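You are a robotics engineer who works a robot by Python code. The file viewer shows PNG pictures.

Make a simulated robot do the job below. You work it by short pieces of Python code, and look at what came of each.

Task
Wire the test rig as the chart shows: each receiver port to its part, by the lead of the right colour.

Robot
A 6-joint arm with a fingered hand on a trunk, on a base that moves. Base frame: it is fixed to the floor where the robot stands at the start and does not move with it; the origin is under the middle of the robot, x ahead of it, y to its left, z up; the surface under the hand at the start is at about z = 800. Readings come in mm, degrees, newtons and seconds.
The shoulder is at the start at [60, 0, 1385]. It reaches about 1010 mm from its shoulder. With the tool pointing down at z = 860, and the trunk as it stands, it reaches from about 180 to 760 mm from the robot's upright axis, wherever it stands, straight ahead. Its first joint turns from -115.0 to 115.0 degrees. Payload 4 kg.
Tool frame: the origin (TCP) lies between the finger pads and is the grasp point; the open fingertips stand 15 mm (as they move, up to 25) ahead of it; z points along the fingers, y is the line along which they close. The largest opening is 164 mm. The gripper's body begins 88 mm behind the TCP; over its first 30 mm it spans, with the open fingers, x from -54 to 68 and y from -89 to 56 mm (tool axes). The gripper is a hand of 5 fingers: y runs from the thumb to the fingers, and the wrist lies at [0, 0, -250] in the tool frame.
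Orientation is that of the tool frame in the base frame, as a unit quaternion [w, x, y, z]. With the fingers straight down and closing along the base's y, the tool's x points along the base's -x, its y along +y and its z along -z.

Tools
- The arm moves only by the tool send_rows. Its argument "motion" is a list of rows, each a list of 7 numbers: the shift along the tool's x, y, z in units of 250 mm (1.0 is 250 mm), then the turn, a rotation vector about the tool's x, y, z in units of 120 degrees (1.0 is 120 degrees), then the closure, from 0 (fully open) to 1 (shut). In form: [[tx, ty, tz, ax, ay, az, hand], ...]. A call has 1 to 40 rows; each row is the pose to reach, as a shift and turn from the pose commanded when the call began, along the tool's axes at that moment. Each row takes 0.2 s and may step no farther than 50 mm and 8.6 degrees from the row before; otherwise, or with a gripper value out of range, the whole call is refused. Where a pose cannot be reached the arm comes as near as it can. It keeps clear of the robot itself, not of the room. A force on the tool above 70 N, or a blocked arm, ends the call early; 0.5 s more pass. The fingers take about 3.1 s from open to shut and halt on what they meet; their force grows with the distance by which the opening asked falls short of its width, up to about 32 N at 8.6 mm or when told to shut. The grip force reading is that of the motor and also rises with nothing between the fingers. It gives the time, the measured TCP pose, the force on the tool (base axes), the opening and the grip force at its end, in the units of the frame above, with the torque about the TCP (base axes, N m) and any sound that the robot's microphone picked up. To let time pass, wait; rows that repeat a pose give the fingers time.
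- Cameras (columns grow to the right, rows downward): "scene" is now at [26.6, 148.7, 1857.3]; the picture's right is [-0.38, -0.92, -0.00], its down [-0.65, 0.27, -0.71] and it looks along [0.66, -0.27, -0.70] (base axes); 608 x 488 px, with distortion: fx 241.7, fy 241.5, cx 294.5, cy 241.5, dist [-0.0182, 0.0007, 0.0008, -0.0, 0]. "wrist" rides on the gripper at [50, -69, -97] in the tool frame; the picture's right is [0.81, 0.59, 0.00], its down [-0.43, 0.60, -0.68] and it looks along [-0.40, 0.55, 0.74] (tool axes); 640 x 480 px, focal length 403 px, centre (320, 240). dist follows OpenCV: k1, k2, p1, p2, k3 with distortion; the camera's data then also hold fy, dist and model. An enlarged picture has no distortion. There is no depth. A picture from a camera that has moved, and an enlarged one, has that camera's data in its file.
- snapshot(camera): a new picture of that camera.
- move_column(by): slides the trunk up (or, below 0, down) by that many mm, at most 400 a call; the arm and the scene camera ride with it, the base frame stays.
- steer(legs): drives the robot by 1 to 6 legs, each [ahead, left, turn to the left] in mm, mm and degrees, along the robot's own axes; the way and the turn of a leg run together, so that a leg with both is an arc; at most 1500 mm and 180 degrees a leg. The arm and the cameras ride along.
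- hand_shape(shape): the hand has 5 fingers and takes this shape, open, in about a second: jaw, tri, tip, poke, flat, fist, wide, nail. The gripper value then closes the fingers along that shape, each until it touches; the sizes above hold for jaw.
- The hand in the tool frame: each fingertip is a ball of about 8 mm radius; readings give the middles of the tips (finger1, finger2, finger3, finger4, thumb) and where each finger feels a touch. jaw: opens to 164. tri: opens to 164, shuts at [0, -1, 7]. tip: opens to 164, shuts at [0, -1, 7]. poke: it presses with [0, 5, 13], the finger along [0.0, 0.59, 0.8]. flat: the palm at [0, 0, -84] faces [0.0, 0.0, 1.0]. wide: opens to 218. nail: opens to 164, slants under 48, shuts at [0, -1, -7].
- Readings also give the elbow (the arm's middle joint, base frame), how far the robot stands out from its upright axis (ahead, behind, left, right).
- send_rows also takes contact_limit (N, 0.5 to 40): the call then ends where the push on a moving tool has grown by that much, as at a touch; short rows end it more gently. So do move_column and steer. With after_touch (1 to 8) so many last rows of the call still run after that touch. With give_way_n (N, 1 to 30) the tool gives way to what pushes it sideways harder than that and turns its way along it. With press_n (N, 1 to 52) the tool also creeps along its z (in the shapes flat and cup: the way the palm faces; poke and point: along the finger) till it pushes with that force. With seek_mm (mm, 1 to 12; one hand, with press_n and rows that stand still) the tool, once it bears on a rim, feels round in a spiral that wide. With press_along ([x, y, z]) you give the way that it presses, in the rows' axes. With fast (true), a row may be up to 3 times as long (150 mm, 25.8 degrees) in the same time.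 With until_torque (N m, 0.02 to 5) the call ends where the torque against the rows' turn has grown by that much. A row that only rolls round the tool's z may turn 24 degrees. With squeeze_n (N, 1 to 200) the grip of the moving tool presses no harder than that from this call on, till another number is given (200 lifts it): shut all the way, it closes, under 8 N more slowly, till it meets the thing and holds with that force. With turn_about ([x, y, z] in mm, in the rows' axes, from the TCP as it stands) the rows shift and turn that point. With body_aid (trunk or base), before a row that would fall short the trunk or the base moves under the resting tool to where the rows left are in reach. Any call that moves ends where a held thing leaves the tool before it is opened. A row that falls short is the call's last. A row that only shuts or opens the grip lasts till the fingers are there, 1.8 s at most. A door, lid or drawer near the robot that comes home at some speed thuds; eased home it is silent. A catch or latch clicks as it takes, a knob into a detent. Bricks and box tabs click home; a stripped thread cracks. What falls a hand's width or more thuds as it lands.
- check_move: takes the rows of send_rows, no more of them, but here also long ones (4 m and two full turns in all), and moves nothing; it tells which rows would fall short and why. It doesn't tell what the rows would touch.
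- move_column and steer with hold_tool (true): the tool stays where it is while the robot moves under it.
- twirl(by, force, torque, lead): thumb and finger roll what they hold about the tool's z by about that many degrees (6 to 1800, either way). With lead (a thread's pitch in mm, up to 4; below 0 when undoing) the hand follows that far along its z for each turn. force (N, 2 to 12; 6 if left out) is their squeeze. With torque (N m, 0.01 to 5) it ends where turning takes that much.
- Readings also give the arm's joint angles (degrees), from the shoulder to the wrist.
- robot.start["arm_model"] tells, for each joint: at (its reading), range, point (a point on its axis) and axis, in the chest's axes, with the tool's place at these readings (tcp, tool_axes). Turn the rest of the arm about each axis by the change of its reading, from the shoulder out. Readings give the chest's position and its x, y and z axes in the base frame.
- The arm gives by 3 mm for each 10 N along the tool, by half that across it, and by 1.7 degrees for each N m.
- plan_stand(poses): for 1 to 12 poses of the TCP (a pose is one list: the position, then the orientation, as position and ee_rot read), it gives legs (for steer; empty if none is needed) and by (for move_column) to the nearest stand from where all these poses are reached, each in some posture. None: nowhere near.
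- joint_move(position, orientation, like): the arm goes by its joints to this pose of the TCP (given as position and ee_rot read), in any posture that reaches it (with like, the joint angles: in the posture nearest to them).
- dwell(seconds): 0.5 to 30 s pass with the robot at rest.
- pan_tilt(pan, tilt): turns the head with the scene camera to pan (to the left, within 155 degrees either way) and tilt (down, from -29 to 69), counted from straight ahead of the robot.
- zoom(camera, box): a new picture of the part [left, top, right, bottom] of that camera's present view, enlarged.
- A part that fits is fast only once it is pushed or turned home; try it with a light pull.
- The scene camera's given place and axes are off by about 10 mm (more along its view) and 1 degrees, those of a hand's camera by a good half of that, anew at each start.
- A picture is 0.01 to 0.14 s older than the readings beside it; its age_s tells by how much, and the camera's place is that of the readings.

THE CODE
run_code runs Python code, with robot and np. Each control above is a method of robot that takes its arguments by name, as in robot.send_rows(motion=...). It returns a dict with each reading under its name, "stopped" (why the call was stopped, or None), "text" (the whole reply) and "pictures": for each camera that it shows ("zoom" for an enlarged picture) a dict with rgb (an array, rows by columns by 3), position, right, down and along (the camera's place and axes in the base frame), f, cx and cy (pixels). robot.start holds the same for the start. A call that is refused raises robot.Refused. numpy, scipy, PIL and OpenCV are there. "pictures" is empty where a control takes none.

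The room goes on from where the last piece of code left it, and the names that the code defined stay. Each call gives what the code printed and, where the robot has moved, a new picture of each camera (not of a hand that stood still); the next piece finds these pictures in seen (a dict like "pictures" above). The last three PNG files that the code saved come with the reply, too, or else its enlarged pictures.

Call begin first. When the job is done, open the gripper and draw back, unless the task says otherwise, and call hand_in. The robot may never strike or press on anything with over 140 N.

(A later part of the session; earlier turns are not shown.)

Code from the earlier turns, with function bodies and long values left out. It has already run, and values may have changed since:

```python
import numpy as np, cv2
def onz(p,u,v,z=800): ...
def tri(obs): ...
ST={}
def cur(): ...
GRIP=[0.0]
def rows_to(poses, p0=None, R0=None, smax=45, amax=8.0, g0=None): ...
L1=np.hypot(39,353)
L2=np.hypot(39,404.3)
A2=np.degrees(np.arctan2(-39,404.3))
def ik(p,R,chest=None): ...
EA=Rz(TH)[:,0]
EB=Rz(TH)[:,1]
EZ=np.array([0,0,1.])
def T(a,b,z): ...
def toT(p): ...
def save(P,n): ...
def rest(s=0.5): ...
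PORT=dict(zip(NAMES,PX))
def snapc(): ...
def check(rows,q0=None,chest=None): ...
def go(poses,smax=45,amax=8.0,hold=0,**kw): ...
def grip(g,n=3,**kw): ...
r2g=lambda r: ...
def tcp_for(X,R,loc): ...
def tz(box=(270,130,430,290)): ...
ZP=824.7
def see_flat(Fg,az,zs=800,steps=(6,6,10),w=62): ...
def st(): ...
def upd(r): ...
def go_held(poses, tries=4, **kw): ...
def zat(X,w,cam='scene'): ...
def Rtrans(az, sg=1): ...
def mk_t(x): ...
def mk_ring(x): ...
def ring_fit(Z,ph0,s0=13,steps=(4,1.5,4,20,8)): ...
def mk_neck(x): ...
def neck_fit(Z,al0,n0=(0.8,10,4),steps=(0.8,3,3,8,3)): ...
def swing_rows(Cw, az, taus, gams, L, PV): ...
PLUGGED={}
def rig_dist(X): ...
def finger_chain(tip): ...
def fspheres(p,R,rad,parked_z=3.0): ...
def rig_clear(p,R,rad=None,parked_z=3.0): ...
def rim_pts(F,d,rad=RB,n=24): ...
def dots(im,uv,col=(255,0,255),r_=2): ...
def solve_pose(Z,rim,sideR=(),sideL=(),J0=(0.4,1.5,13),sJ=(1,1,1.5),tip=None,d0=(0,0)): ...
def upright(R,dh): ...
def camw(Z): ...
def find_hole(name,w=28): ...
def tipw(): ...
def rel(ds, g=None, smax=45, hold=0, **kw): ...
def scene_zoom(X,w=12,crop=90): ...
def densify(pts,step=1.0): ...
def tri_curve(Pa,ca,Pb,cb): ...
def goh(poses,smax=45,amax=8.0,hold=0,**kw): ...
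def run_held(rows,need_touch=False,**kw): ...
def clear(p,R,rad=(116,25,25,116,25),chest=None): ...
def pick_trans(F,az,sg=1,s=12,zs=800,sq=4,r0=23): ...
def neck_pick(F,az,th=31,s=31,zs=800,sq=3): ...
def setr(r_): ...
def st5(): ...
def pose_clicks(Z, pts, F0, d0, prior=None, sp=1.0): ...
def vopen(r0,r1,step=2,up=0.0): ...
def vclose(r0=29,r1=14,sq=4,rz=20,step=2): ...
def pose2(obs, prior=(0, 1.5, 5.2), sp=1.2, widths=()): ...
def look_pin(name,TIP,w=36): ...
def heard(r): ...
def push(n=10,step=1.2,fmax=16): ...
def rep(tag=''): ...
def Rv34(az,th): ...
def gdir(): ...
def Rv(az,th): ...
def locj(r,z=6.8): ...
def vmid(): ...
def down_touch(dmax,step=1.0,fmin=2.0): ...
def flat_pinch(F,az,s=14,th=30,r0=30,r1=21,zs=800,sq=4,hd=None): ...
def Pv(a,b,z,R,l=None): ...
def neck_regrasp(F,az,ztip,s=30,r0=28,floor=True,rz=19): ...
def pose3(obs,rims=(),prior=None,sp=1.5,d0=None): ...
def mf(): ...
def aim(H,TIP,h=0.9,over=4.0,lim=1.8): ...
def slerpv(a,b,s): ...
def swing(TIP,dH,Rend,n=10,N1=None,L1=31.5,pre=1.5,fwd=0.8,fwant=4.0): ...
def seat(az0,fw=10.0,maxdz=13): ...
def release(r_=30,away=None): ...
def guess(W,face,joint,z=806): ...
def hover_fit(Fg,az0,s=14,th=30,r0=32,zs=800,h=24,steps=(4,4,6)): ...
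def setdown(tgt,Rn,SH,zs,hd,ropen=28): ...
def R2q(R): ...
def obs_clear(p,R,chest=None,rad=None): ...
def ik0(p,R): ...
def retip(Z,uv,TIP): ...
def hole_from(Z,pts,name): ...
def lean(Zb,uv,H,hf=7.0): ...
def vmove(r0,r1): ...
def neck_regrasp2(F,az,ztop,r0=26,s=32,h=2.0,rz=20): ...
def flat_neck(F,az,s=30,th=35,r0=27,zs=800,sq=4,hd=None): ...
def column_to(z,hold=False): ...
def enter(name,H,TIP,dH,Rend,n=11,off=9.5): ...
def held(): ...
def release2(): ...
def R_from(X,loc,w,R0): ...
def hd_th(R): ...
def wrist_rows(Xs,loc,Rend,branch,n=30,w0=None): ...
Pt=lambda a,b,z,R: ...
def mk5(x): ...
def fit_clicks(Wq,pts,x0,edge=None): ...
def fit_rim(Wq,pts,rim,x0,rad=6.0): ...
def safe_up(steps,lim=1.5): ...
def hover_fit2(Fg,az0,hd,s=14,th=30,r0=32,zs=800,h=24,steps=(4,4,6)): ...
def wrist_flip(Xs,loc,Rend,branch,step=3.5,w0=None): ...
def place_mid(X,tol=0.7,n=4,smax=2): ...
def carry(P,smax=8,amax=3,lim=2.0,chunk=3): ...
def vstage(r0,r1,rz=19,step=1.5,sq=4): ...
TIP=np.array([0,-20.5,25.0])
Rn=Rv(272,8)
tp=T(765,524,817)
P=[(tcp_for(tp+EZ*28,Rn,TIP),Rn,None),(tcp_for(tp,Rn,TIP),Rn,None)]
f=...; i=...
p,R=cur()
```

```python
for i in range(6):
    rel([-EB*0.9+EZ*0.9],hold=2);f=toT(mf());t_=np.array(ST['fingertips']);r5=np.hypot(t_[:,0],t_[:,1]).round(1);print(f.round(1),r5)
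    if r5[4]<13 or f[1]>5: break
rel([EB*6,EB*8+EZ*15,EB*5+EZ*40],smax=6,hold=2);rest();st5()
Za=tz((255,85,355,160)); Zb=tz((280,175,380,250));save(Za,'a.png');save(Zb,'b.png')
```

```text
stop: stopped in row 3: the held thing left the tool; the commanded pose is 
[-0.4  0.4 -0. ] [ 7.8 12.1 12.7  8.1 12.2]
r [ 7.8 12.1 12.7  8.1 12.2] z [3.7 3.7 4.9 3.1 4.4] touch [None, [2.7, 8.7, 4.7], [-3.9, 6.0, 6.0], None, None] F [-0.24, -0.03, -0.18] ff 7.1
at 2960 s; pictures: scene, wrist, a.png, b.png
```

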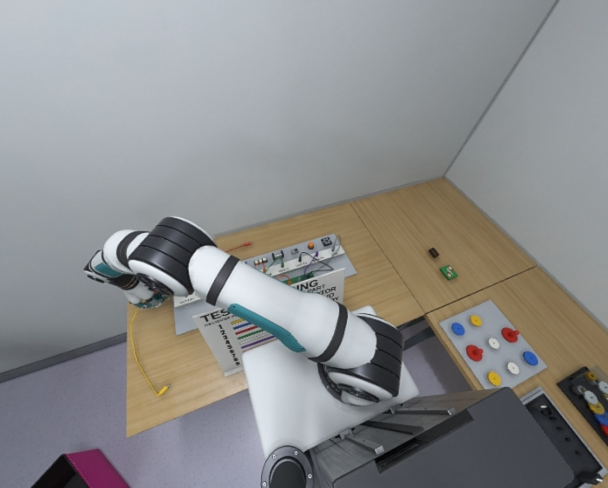

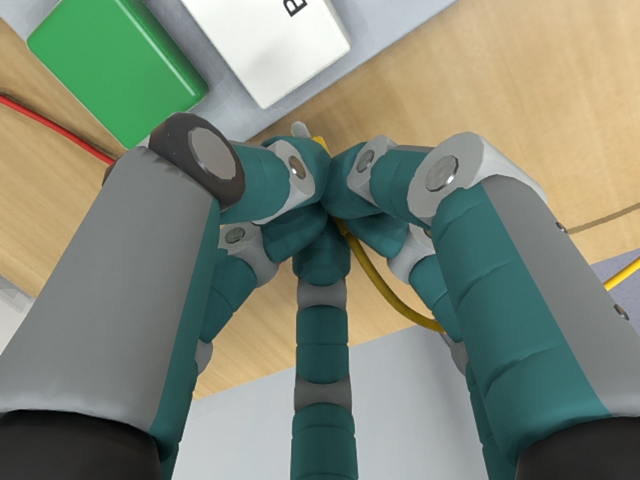

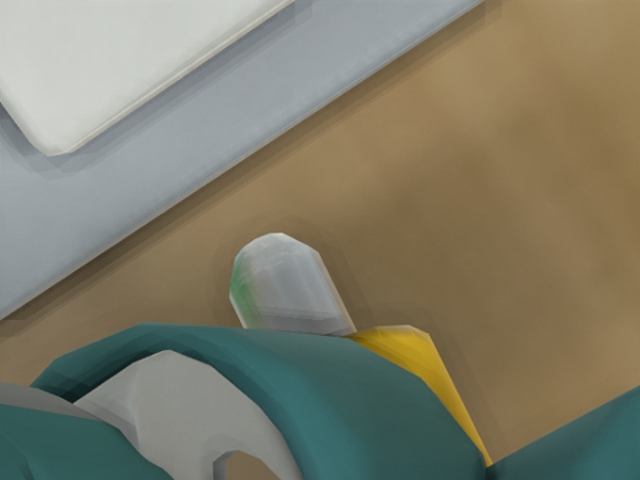

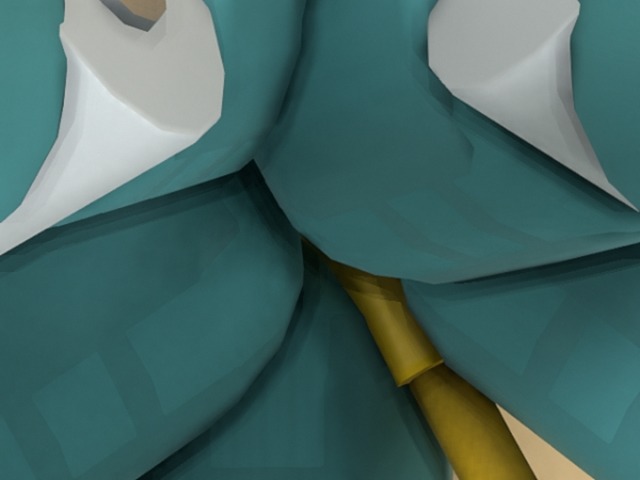

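```python
grip(1.0,n=2,squeeze_n=5);st5()
F,d=pose3([(Za,6.9,(277,281)),(Zb,-34,(420,371))],prior=[0,7.3,5.8])
TIP=F+6.9*d;dH=d
LJ=locj(9,5.5);setr(14)
P=[Pv(750,510,920,Rv(275,5)),Pv(710,420,950,Rv(280,-4)),Pv(680,325,945,Rv(283,-12))]
c=check(rows_to(P));print(c)
goh(P,smax=12,amax=4,hold=2);rest();st5()
Zs=zat(PORT['1']+EZ*40,50,'scene');save(Zs,'a.png')
```

```text
r [ 7.8 12.1 12.7  9.5 12.2] z [3.7 3.7 4.9 3.  4.4] touch [None, [2.5, 8.2, 5.5], [-4.3, 7.0, 5.8], None, None] F [-0.04, -0.03, -0.1] ff 5.3
F [ -0.58 -11.02  26.27] d [-0.02 -0.67  0.75] tilt 41.7 tip [ -0.69 -15.61  31.42] J [-0.03 11.61  0.89] res 0.07
{'ok': True, 'margin': np.float64(19.7), 'step': np.float64(13.1), 'clear': np.float64(69.8), 'q': array([-27.99,  25.53,   0.  , 127.35,  27.14,  26.38, -99.33])}
r [ 7.8 12.1 12.7  9.5 12.2] z [3.7 3.7 4.9 3.  4.4] touch [None, [3.3, 7.7, 5.0], [-4.1, 8.1, 6.4], None, None] F [-0.23, -0.11, 0.09] ff 5.6
at 2969 s; pictures: scene, wrist, a.png
```

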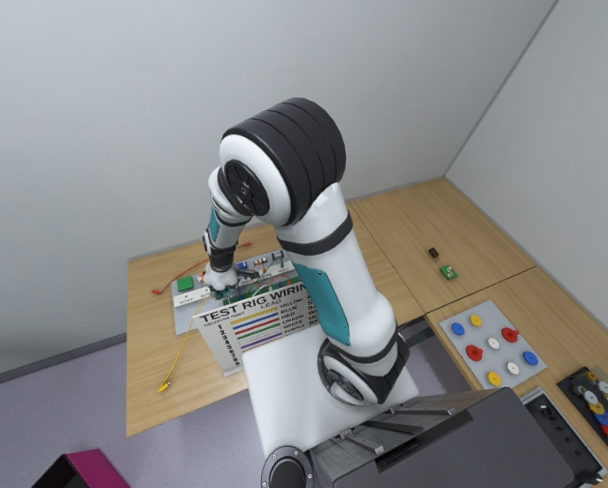

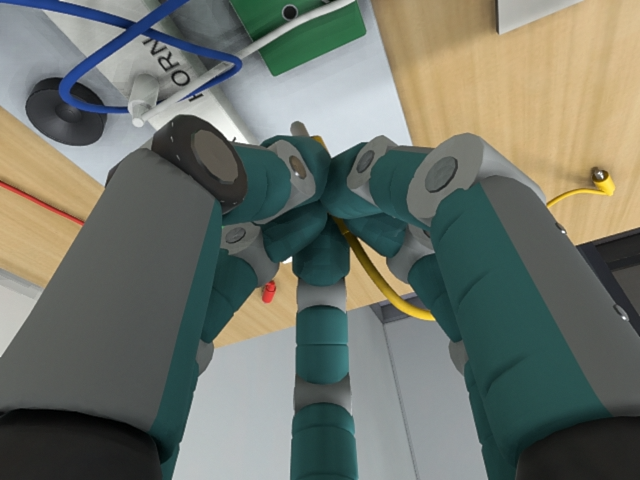

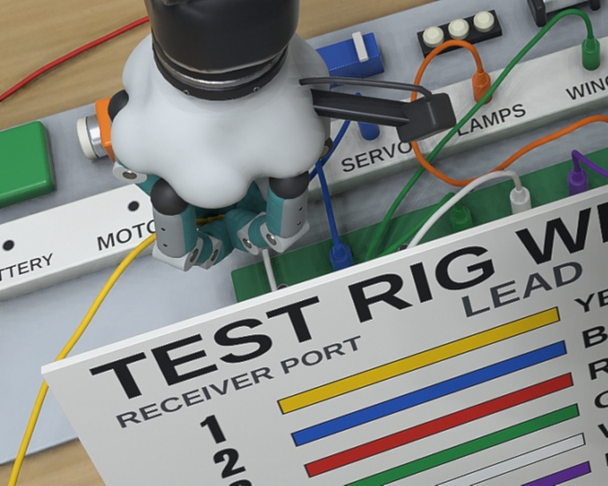

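```python
W=snapc()
best=[]
for uv in [(262,250),(268,268),(274,288)]:
    c=[]
    for s in np.linspace(0,1,120):
        pts=np.array([(140,122),(200,82),(245,52),(290,26),(340,5)]);k=s*4;i=min(int(k),3);q=pts[i]+(pts[i+1]-pts[i])*(k-i)
        X,e=tri([(W,*q),(Zs,*uv)]);c.append((e[0],toT(X),q))
    c.sort(key=lambda x:x[0]);print(c[0])
p,R=cur();print(toT(p+R@TIP))
```

```text
(np.float64(0.17411066960174185), array([738.56, 354.78, 757.93]), array([236.68,  57.55]))
(np.float64(0.2280015202255554), array([724.64, 353.43, 757.89]), array([253.32,  47.19]))
(np.float64(0.02436800455072809), array([710.12, 352.62, 757.13]), array([271.47,  36.71]))
[685.39 311.77 915.41]
at 2973 s; pictures: none, as the robot has not moved
```

```python
W1=W
for z in (850,860,870): print(z,toT(onz(W1,300,22,z)))
rel([-EB*25-EA*0+EZ*5],smax=8,hold=2);rest();W2=snapc()
```

```text
850 [677.89 310.12 850.  ]
860 [676.73 305.6  860.  ]
870 [675.57 301.08 870.  ]
at 2979 s; pictures: scene, wrist
```

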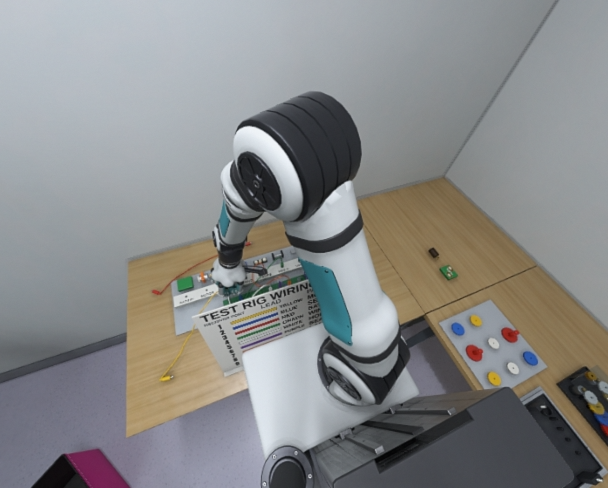

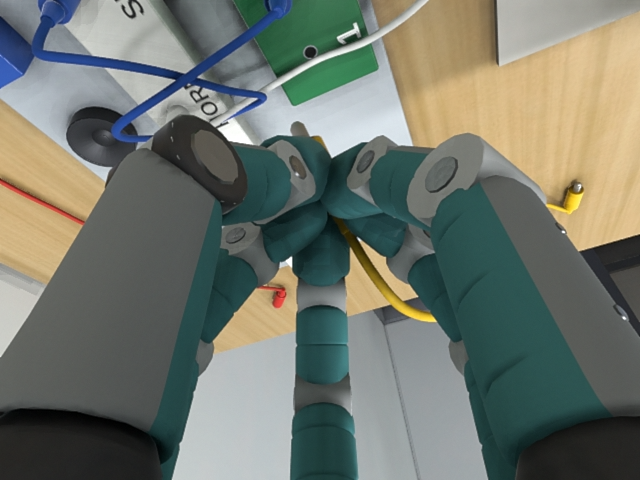

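```python
Z2=zat(PORT['1'],70,'wrist');save(Z2,'a.png')
o=tri_curve(W1,[(200,82),(245,52),(290,26),(330,9)],W2,[(215,122),(240,107),(275,85),(316,61),(365,42),(400,22),(425,2)])
X,e=tri([(W1,240,65),(W2,263,98)]);print('blue apex',toT(X),e)
```

```text
(200, 82) [738.68 321.28 836.84] 0.2
(245, 52) [710.19 318.17 835.33] 0.07
(290, 26) [686.59 322.35 822.12] 0.1
(330, 9) [665.03 323.49 821.94] 0.05
blue apex [719.89 328.57 823.89] [np.float64(0.48348868666277733), np.float64(0.4834886866630275)]
at 2983 s; pictures: a.png
```

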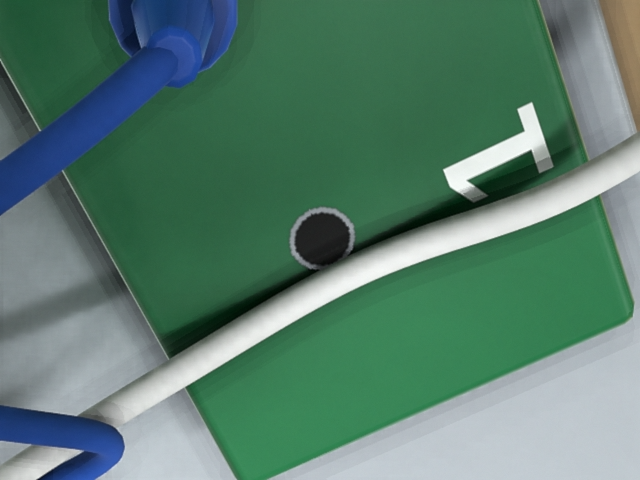

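```python
p,R=cur();t=T(680,308,ZP+40)-(p+R@TIP);rel([t*[1,1,0],t],smax=8,hold=2)
p,R=cur();t=T(680,308,ZP+9)-(p+R@TIP);rel([t],smax=4,hold=2);rest();st5()
Za=tz((255,85,355,160)); Zb=tz((280,175,380,250));save(Za,'a.png');save(Zb,'b.png')
```

```text
r [ 7.8 12.1 12.7  9.5 12.2] z [3.7 3.7 4.9 3.  4.4] touch [None, [2.7, 8.2, 5.4], [-4.3, 6.6, 4.7], None, None] F [-0.04, 0.12, 0.05] ff 4.8
at 2990 s; pictures: scene, wrist, a.png, b.png
```

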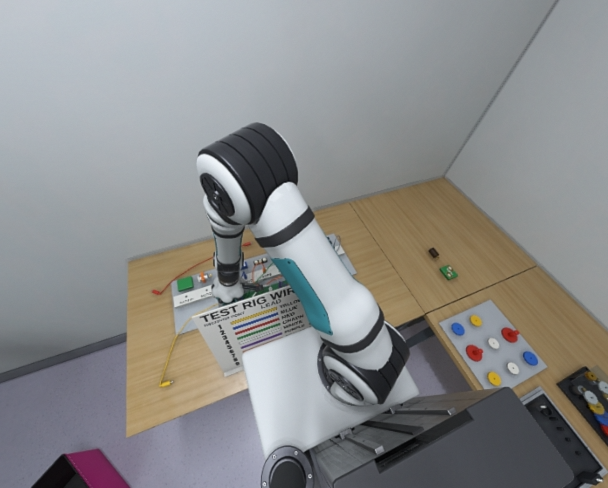

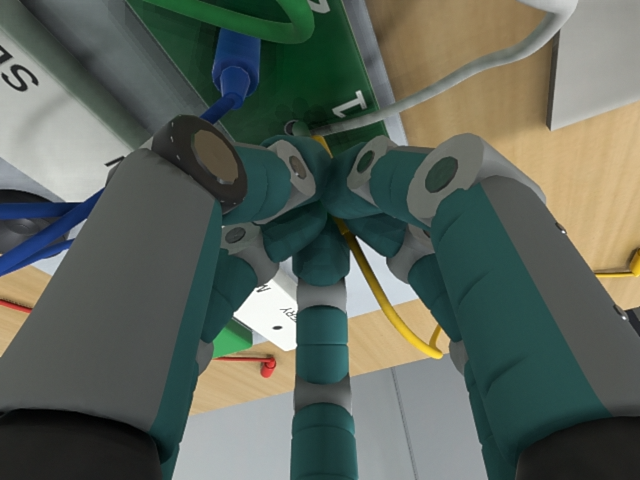

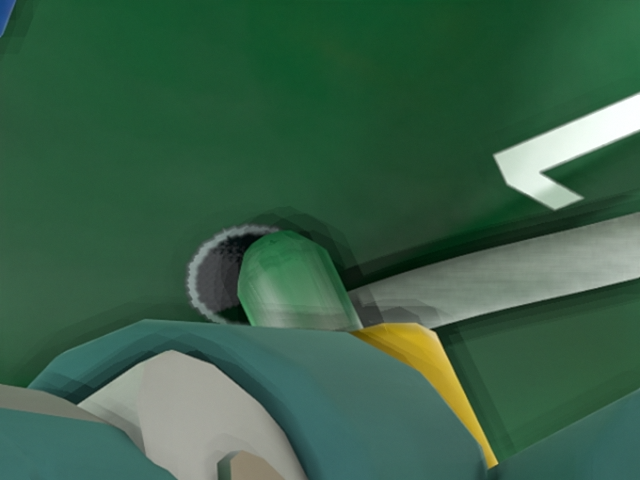

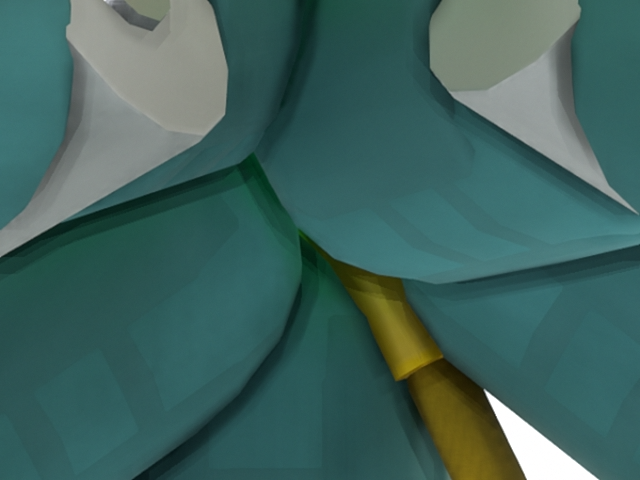

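```python
F,d=pose3([(Za,6.9,(284,277)),(Zb,-34,(419,366))],prior=[0,7.3,5.5]);TIP=F+6.9*d;dH=d
for i in range(10):
    rel([-EZ*0.8],hold=2);f=mf()
    if f[2]>0.9: break
p,R=cur();print(i,toT(f),toT(p+R@TIP))
rel([EZ*1.3],hold=2);p,R=cur();print(toT(mf()),toT(p+R@TIP));z0=toT(p+R@TIP)[2]
for i in range(7):
    p,R=cur();tp=toT(p+R@TIP)
    rel([EB*4.5+EZ*np.clip(z0-tp[2],-0.5,0.5)],smax=2.5,hold=2);p,R=cur();f=toT(mf());print(toT(p+R@TIP).round(1),f.round(1))
    if np.linalg.norm(f)>2: break
save(tz((200,40,440,220)),'a.png')
```

```text
F [ -0.31 -10.89  26.67] d [-0.01 -0.65  0.76] tilt 40.7 tip [ -0.4  -15.39  31.9 ] J [ 0.12 11.28  0.89] res 0.02
8 [-0.36  0.55  1.49] [680.18 309.41 826.37]
[-0.27  0.22 -0.22] [679.78 308.76 827.99]
[679.3 313.1 827.5] [ 0.1  0.1 -0.1]
[678.7 315.8 827.9] [ 0.3 -0.1  0.1]
[679.4 321.2 828.6] [-0.4  1.  -0.1]
[679.4 325.8 828.1] [0.4 0.1 0.2]
[678.3 331.2 828.1] [-0.2  0.   0.2]
[679.7 335.3 827.6] [-0.3 -0.3 -0.2]
[678.9 340.8 827.8] [-0.   0.2  0. ]
at 3008 s; pictures: scene, wrist, a.png
```

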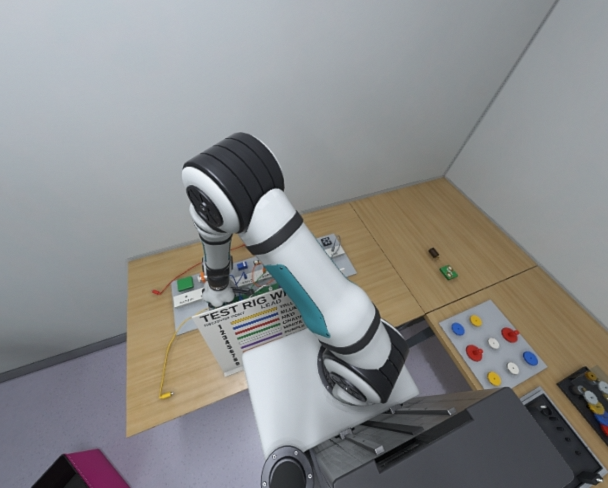

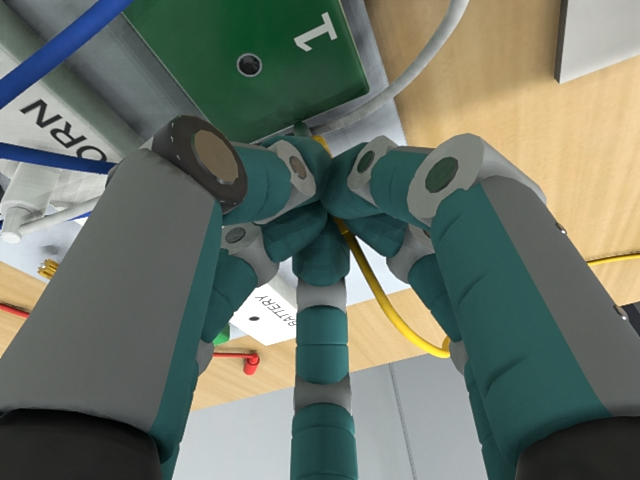

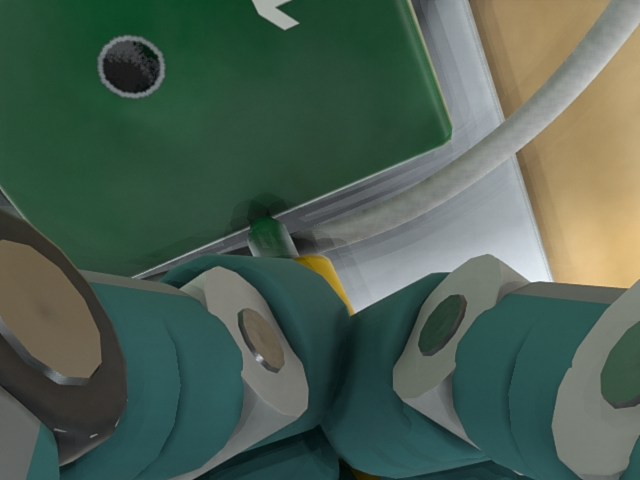

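```python
rel([EB*5],smax=2.5,hold=1);rel([-EZ*4],smax=2,hold=2);print(toT(mf()))
rel([EZ*5,EZ*8-EB*4,EZ*22-EB*6],smax=3,hold=2)
p,R=cur();t=PORT['1']+EZ*22-(p+R@TIP);rel([t],smax=6,hold=2);rest();st5()
Zs=zat(PORT['1']+EZ*10+EB*20,45,'scene');save(Zs,'a.png')
```

```text
[ 0.13 -0.06 -0.22]
r [ 8.2 11.8 12.7  9.5 12.2] z [3.9 4.7 6.2 3.  4.4] touch [None, [5.1, 5.5, 5.0], [-3.7, 6.6, 6.2], None, None] F [-0.22, -0.18, 0.12] ff 5.0
at 3017 s; pictures: scene, wrist, a.png
```

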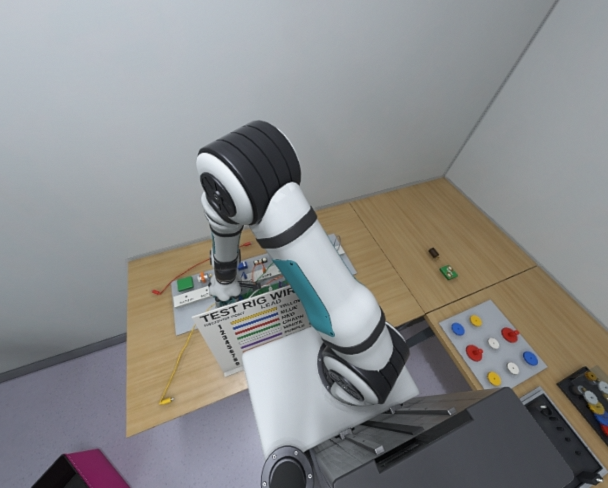

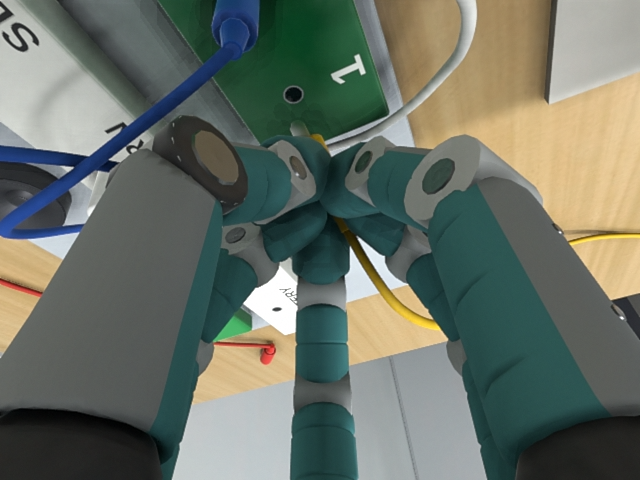

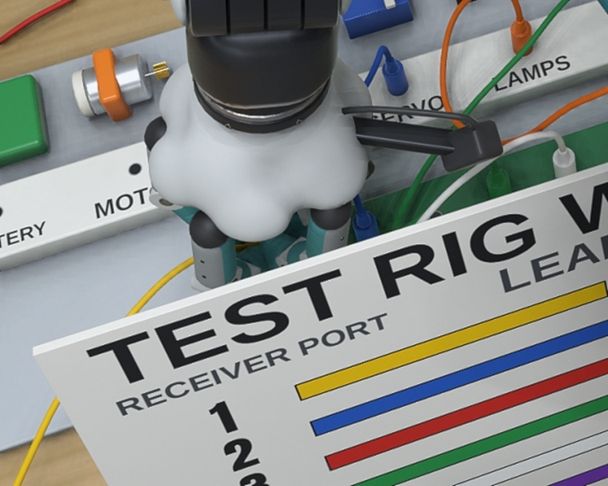

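```python
H,im=find_hole('1');p,R=cur();t=H+EZ*10-(p+R@TIP);rel([t],smax=4,hold=2);rest();st5()
Za=tz((255,85,355,160)); Zb=tz((280,175,380,250));save(Za,'a.png');save(Zb,'b.png')
```

```text
hole 1 [-0.85  0.29  3.25] 0.71
r [ 8.2 11.8 12.7  9.5 12.2] z [3.9 4.7 6.2 3.  4.4] touch [None, [5.0, 6.0, 5.3], [-4.2, 6.6, 6.1], None, None] F [0.11, -0.37, -0.15] ff 5.3
at 3021 s; pictures: scene, wrist, a.png, b.png
```

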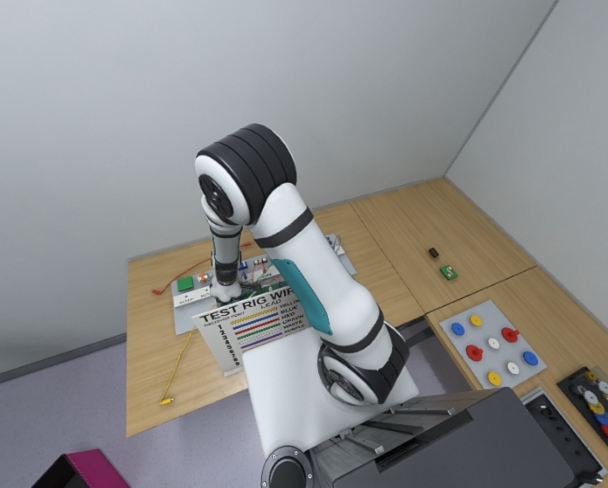

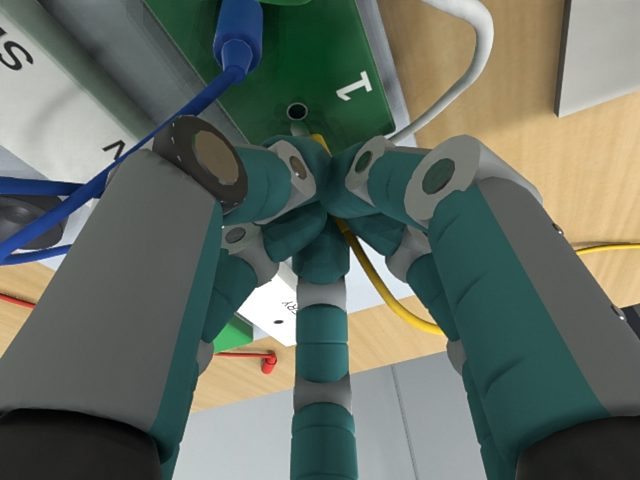

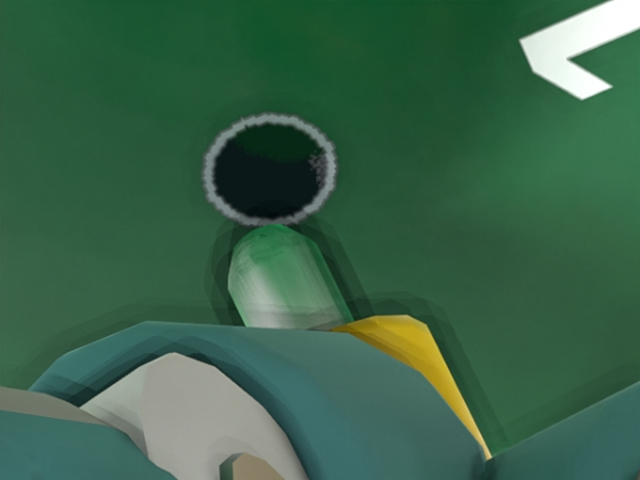

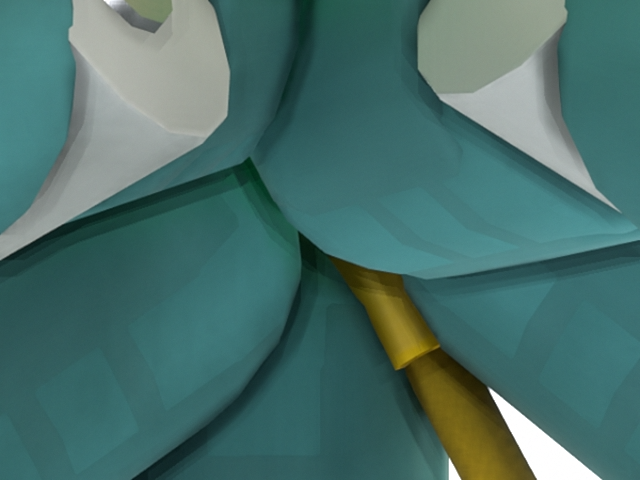

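```python
F,d=pose3([(Za,6.9,(275,272)),(Zb,-34,(416,357))],prior=[0.3,6.5,5.7])
TIP=F+6.9*d;dH=d
Z,W,H=look_pin('1',TIP)
Zh,Zb=enter('1',H,TIP,dH,Rv(283,-5),n=10,off=6)
```

```text
F [ -0.47 -11.42  26.7 ] d [-0.02 -0.65  0.76] tilt 40.4 tip [ -0.64 -15.89  31.96] J [ 0.37 10.61  0.82] res 0.04
hole [-0.28 -0.73] 0.69 tip px [319.97 306.89]
t [-0.05  0.28 -9.44] los 37.0
along 0.8 [0.22 0.01 2.54]
hole [-0.23  0.59] 0.46 tip px [319.97 306.89]
L0 34.8 N0 [0.22 6.63 5.5 ]
1 [0.4 1.1 4.2] -0.1 [] 
2 [-0.4  2.   3.7] 0.0 [] 
3 [0.5 2.1 7. ] -0.8 [] 
4 [-0.7  2.   4. ] -0.8 [] 
5 [-0.5  1.2  3.2] -0.6 [] 
6 [-0.7  0.7  5.2] -0.9 [] 
7 [0.1 0.9 3.1] -0.7 [] 
8 [-0.9  1.7  3.3] -0.5 [] 
9 [-0.8  1.2  2.2] 0.0 [] 
10 [-0.5  0.9  4.8] -0.2 [] 
r [ 7.  12.8 11.3  7.7 12.2] z [2.6 4.9 5.8 3.5 4.4] touch [None, [5.4, 6.5, 9.4], [-4.9, 7.3, 9.0], None, None] F [-0.2, 1.0, 4.8] ff 4.8
at 3035 s; pictures: scene, wrist, a.png, b.png, c.png
```

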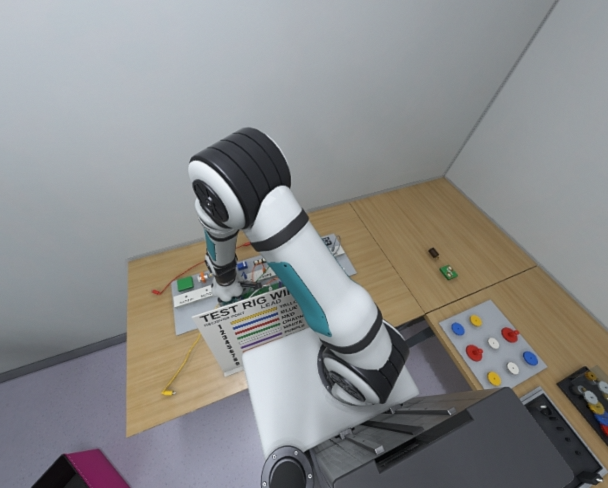

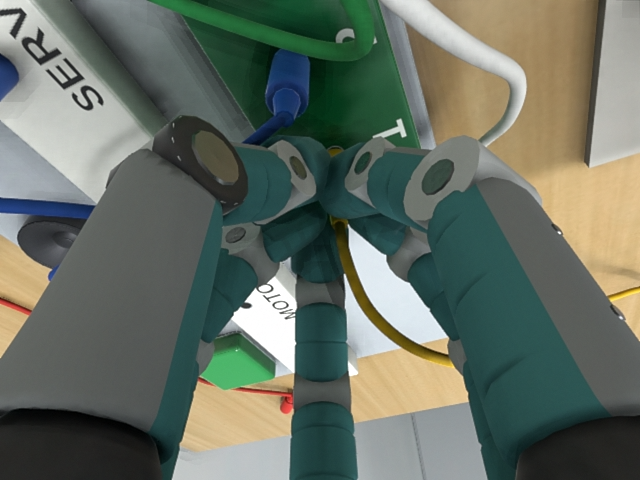

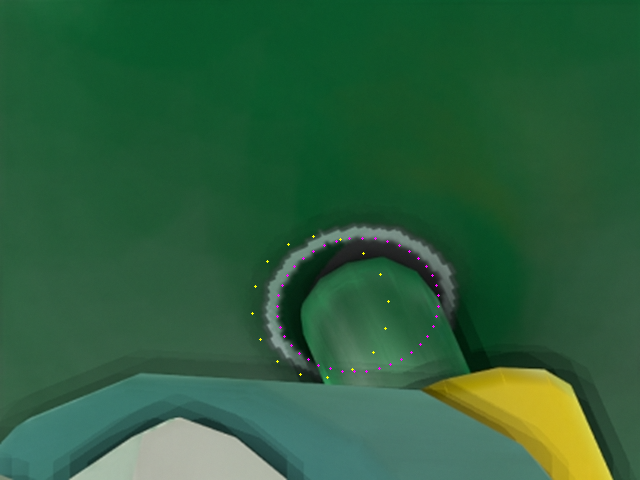

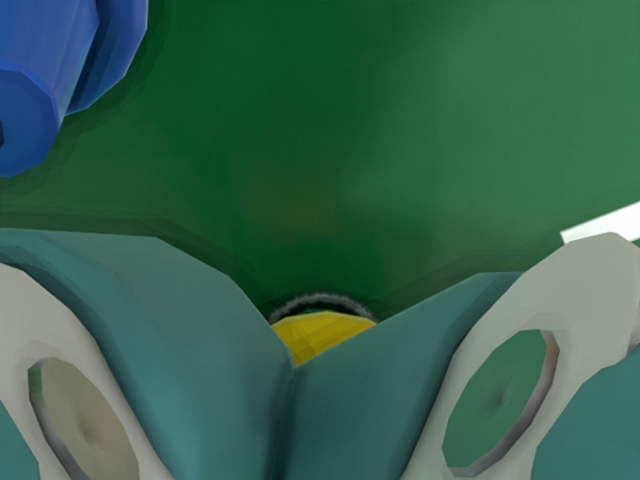

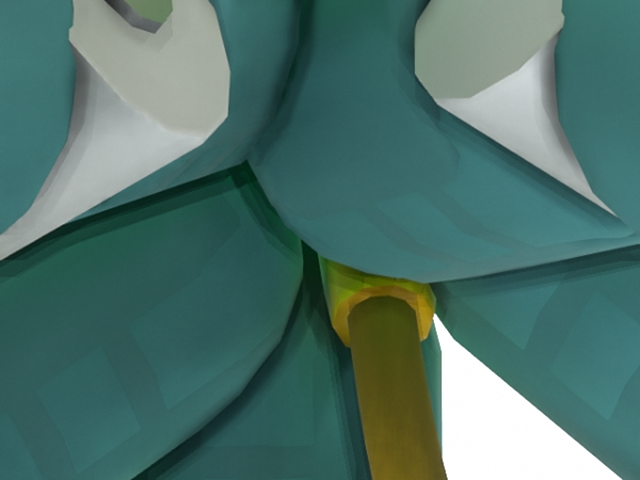

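```python
Hh=onz(camw(Zh),320,293+52,ZP);print(toT(Hh-H))
e=lean(Zb,(383,325),(Hh+H)/2)
rel([-e*0.78-EZ],hold=1)
ok=seat(0,fw=10,maxdz=18);print(ok);st5()
```

```text
[0.64 0.03 0.01]
joint off [ 0.75 -2.02  0.  ] deg 2.9
(0, 0) 3.2 [-0.9  0.8  9.6] False
(1.6, 0) 4.5 [-1.8  0.4  6.1] True
seated [-2.5  0.1 10.1] [687.46 307.35 851.92]
True
r [ 7.  11.4 12.1  7.7 12.6] z [2.6 4.7 5.3 3.5 6.3] touch [None, [5.6, 7.4, 11.0], [-5.2, 5.5, 7.5], None, None] F [-2.3, 1.0, 10.1] ff 5.2
at 3041 s; pictures: scene, wrist
```

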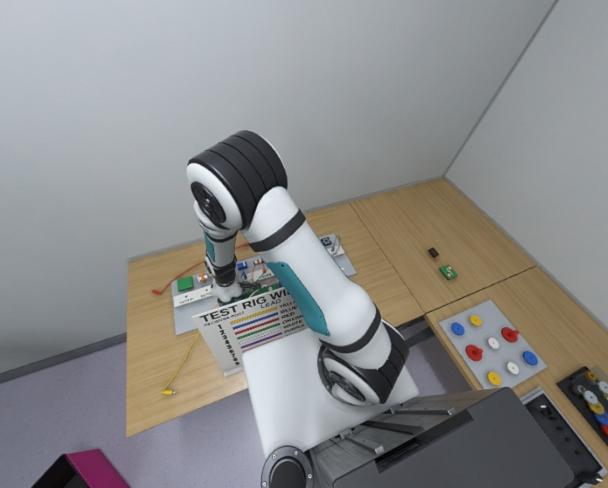

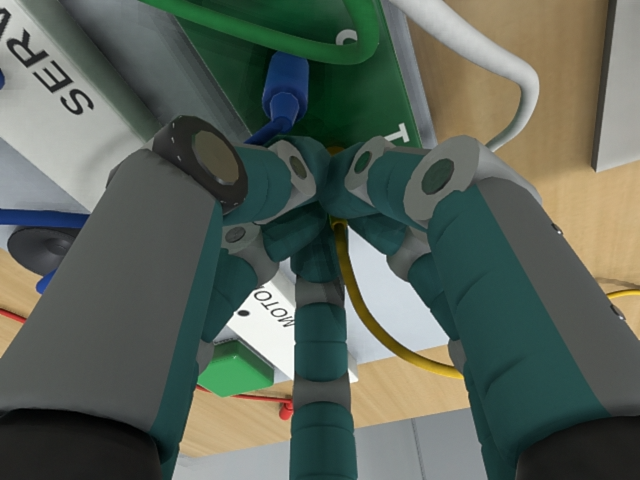

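```python
PLUGGED['1']='yellow'
rel([EZ*3])
p,R=cur();w=R.T@(EB*5-EA*2)/250
upd(robot.send_rows(motion=[[*map(float,w*k),0,0,0,r2g(r_)] for k,r_ in ((0,14),(0.3,17),(1,20),(1,20))],squeeze_n=4));GRIP[0]=r2g(20);setr(20);st5()
safe_up([EZ*10,EZ*10,EZ*12,EZ*12,EZ*20],lim=1.3)
```

```text
r [19.6 20.8 19.9 20.2 19.6] z [6.  7.  6.1 6.8 5.3] touch None F [0.8, 0.7, 0.4] ff 0.0
[685. 313. 868.] [-0.1 -0.1  0. ] None
[686. 315. 878.] [ 0.2 -0.3  0.3] None
[686. 315. 890.] [-0.2 -0.1 -0.2] None
[686. 316. 901.] [-0.1  0.   0.2] None
[686. 314. 921.] [0.1 0.4 0.1] None
at 3050 s; pictures: scene, wrist
```

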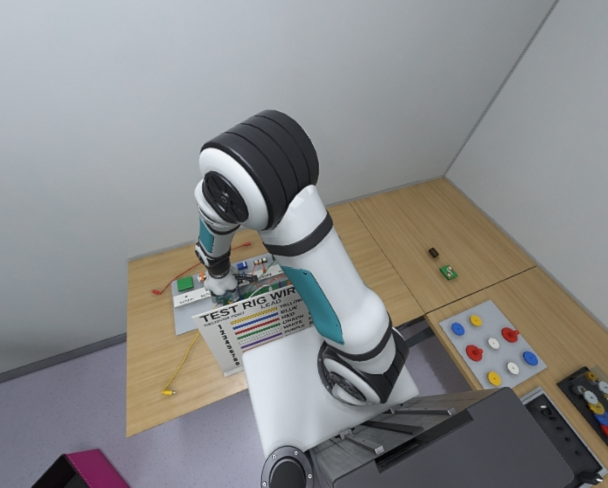

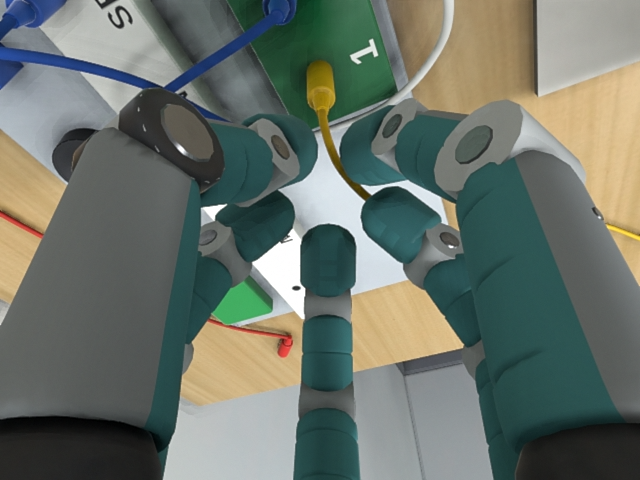

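```python
safe_up([EZ*25,EZ*40],lim=1.3)
LJ=locj(29);setr(45)
P=[(T(670,420,1020),Rv(240,5),r2g(45)),(T(590,530,990),Rv(200,12),None),(T(490,555,940),Rv(200,20),None)]
print(check(rows_to(P)));go(P,smax=30,hold=2);rest();W=snapc()
```

```text
[686. 313. 946.] [ 0.4 -0.1  0.4] None
[685. 313. 986.] [-0.2  0.1 -0.3] None
{'ok': True, 'margin': np.float64(22.9), 'step': np.float64(12.7), 'clear': np.float64(26.3), 'q': array([-65.22,  44.02,   0.  ,  96.32,  17.2 ,  55.16,  33.43])}
at 3058 s; pictures: scene, wrist
```

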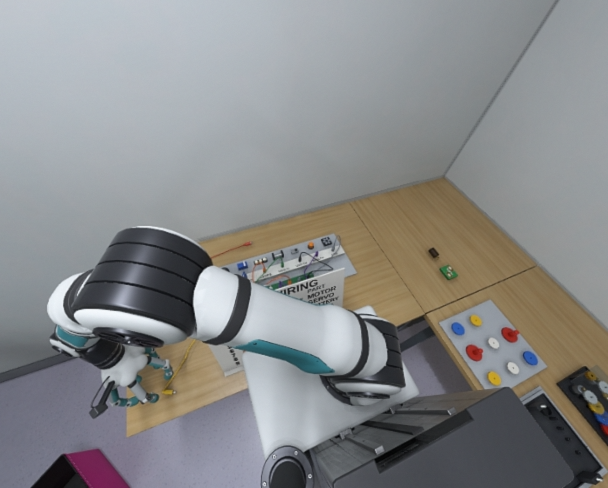

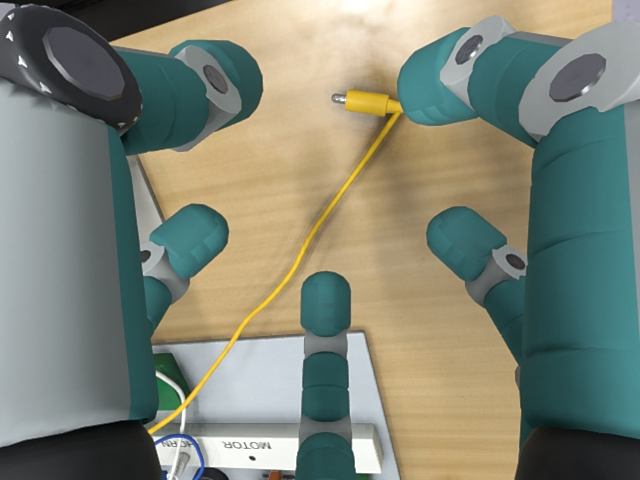

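```python
Fg,az0=guess(W,(347,100),(402,107),806);az0%=360;print(toT(Fg),az0)
print([toT(onz(W,*px,802)).round(0) for px in [(385,132),(360,167),(330,208),(300,258)]])
F,az,sc=hover_fit2(Fg,az0,az0,s=13,th=24,r0=26,steps=(5,5,8))
```

```text
[471.44 546.03 806.  ] 250.78596944330064
[array([495., 564., 802.]), array([514., 545., 802.]), array([539., 519., 802.]), array([574., 487., 802.])]
{'ok': True, 'margin': np.float64(18.8), 'step': np.float64(4.8), 'clear': np.float64(108.0), 'q': array([-74.24,  58.59,   0.  ,  86.46,   1.66,  58.76,   2.3 ])}
fit [471.72 544.8  806.  ] 249.8 0.54
at 3061 s; pictures: scene, wrist, a.png
```

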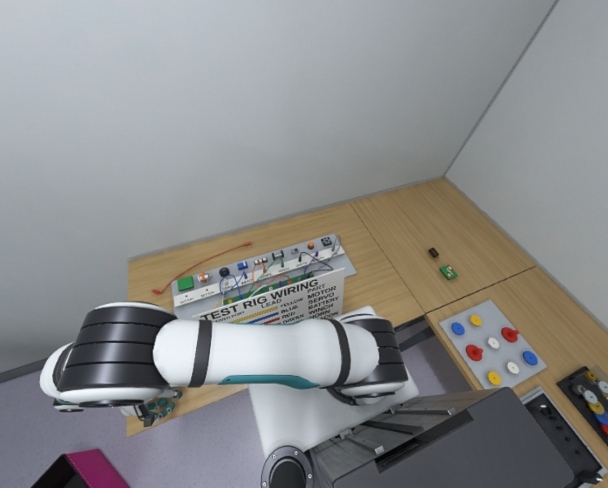

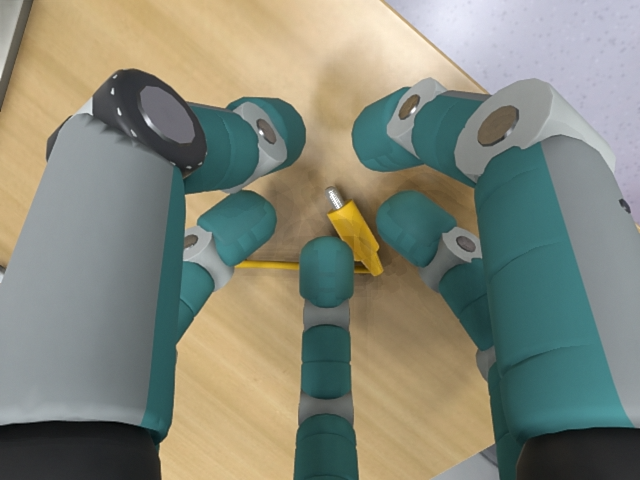

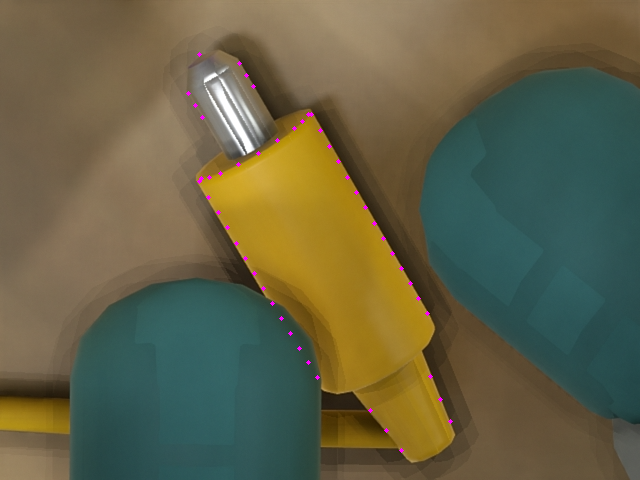

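```python
Rp=flat_pinch(F,az,s=14.5,th=24,r0=26)
rel([EZ*5,EZ*20+EA*6-EB*6],hold=2);print(held());st5()
LJ=locj(16,5.5);setr(15)
if held():
    P=[Pv(510,545,850,Rv(205,24)),Pv(560,530,875,Rv(160,22)),Pv(640,510,905,Rv(115,20))]
    print(check(rows_to(P)));goh(P,smax=12,amax=5,hold=2);print(held());rest();st5()
Zp=tz((230,130,450,295));save(Zp,'a.png')
```

```text
rig [13.1   1.27  1.27 13.1  20.4 ]
err [-1.5   0.01]
down 6.0 [476.46 557.95 810.41]
r [26.3 24.3 25.2 26.2 25.7] z [7.  6.2 5.7 7.3 7.2] touch [None, [9.4, 21.8, 14.6], [-9.3, 21.1, 14.8], None, None] F [-0.1, 0.2, 3.1] ff 0.0
None
r [15.6 19.6 17.6 15.  16.9] z [4.3 4.9 5.1 3.2 5.2] touch [None, [5.9, 13.4, 5.1], [-5.6, 13.4, 6.0], None, [0.6, -9.8, 5.9]] F [-0.2, 0.2, -0.4] ff 3.8
True
r [14.7 19.6 17.6 14.5 16.9] z [4.8 4.9 5.1 3.9 5.2] touch [None, [6.0, 14.0, 5.5], [-6.0, 13.2, 4.7], None, [-0.2, -9.8, 6.6]] F [0.3, -0.3, 0.11] ff 3.9
{'ok': True, 'margin': np.float64(22.0), 'step': np.float64(5.9), 'clear': np.float64(67.4), 'q': array([-47.31,  40.43,   0.  , 108.88,  41.05,  28.97,  76.33])}
True
r [14.7 17.1 17.9 14.5 17.1] z [4.8 4.9 5.  3.9 5.8] touch [None, [6.2, 13.0, 5.8], [-6.4, 12.5, 5.5], None, [-1.5, -11.0, 7.2]] F [-0.03, -0.11, -0.27] ff 3.7
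at 3078 s; pictures: scene, wrist, a.png
```

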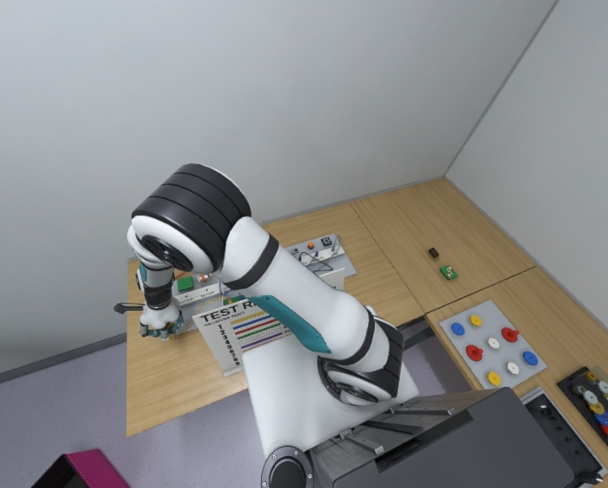

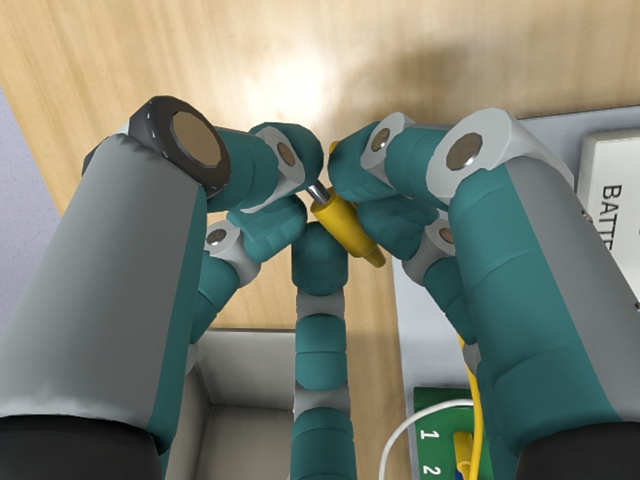

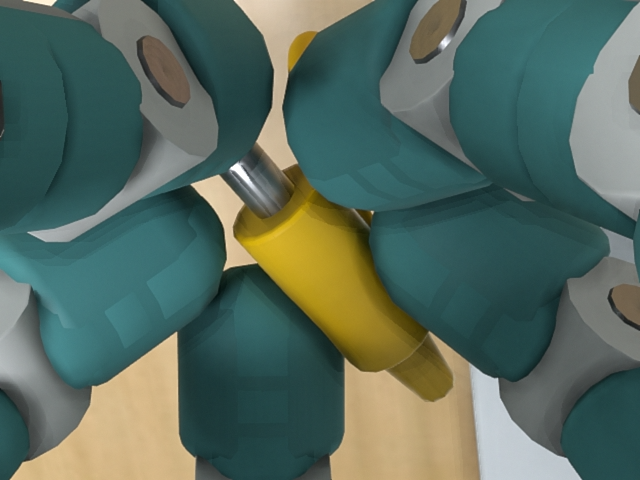

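```python
A1=PORT['1']+EZ*34
carry([Pv(650,590,900,Rv(100,10)),Pv(650,640,890,Rv(96,5))],smax=8,amax=3,lim=1.2)
p,R=cur();print(np.linalg.norm(p+R@np.array([0,34,8])-A1));st5()
Zs=zat(T(660,500,860),70,'scene');save(Zs,'a.png')
Zp=tz((230,130,450,295));save(Zp,'b.png')
```

```text
Traceback (most recent call last):
  File "code447", line 2, in carry
    rows=rows_to(P,smax=smax,amax=amax);c=check(rows);print(c)
                                          ~~~~~^^^^^^
  File "code21", line 18, in check
    q2=ik_near(p,R,q,chest)
  File "code21", line 6, in ik_near
    qs=ik(p,R,chest)
  File "code8", line 19, in ik
    return [np.array([q1,q2,0,q4,q5,q6,q7]),np.array([q1,q2,0,q4,w(q5+180),-q6,w(q7+180)])]
            ~~~~~~~~^^^^^^^^^^^^^^^^^^^^^^^
ValueError: setting an array element with a sequence. The requested array has an inhomogeneous shape after 1 dimensions. The detected shape was (7,) + inhomogeneous part.
at 3078 s; pictures: none, as the robot has not moved
```

```python
import linecache
ANCH=A1.copy()
src=''.join(linecache.getlines('code8'));print([l for l in src.split('\n') if 'A1' in l or 'L1' in l][:4])
print(A2,L1,L2)
```

```text
['L1=np.hypot(39,353);A1=np.degrees(np.arctan2(39,353));L2=np.hypot(39,404.3);A2=np.degrees(np.arctan2(-39,404.3))', '    if D>L1+L2-0.5 or D<100: return []', '    a=np.degrees(np.arccos((L1**2+D**2-L2**2)/(2*L1*D)));b=np.degrees(np.arccos((L2**2+D**2-L1**2)/(2*L2*D)))', '    q2=g-a-A1;q24=g+b-A2;q4=q24-q2']
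-5.509876259651898 355.14785653302204 406.1766733824088
at 3078 s; pictures: none, as the robot has not moved
```

```python
A1=np.degrees(np.arctan2(39,353));print(ik(*cur())[0].round(1),ST['joint angles'])
carry([Pv(650,590,900,Rv(100,10)),Pv(650,640,890,Rv(96,5))],smax=8,amax=3,lim=1.2)
p,R=cur();print(np.linalg.norm(p+R@np.array([0,34,8])-ANCH));st5()
Zs=zat(T(660,500,860),70,'scene');save(Zs,'a.png')
Zp=tz((230,130,450,295));save(Zp,'b.png')
```

```text
[-47.5  40.5   0.  108.8  41.3  28.9  76.1] [-47.6, 40.6, 0.0, 108.8, 41.3, 28.7, 76.2]
{'ok': True, 'margin': np.float64(30.6), 'step': np.float64(4.8), 'clear': np.float64(74.2), 'q': array([-60.45,  57.06,   0.  ,  75.81,   4.29,  42.99, 141.43])}
done [648. 653. 897.] (96, 5, 5) True
308.9554331294267
r [14.7 17.8 17.7 14.5 17.1] z [4.8 4.9 5.3 3.9 5.8] touch [None, [6.4, 13.1, 5.8], [-6.6, 11.9, 6.7], None, [-0.4, -11.6, 6.8]] F [0.05, 0.01, -0.16] ff 3.6
at 3086 s; pictures: scene, wrist, a.png, b.png
```

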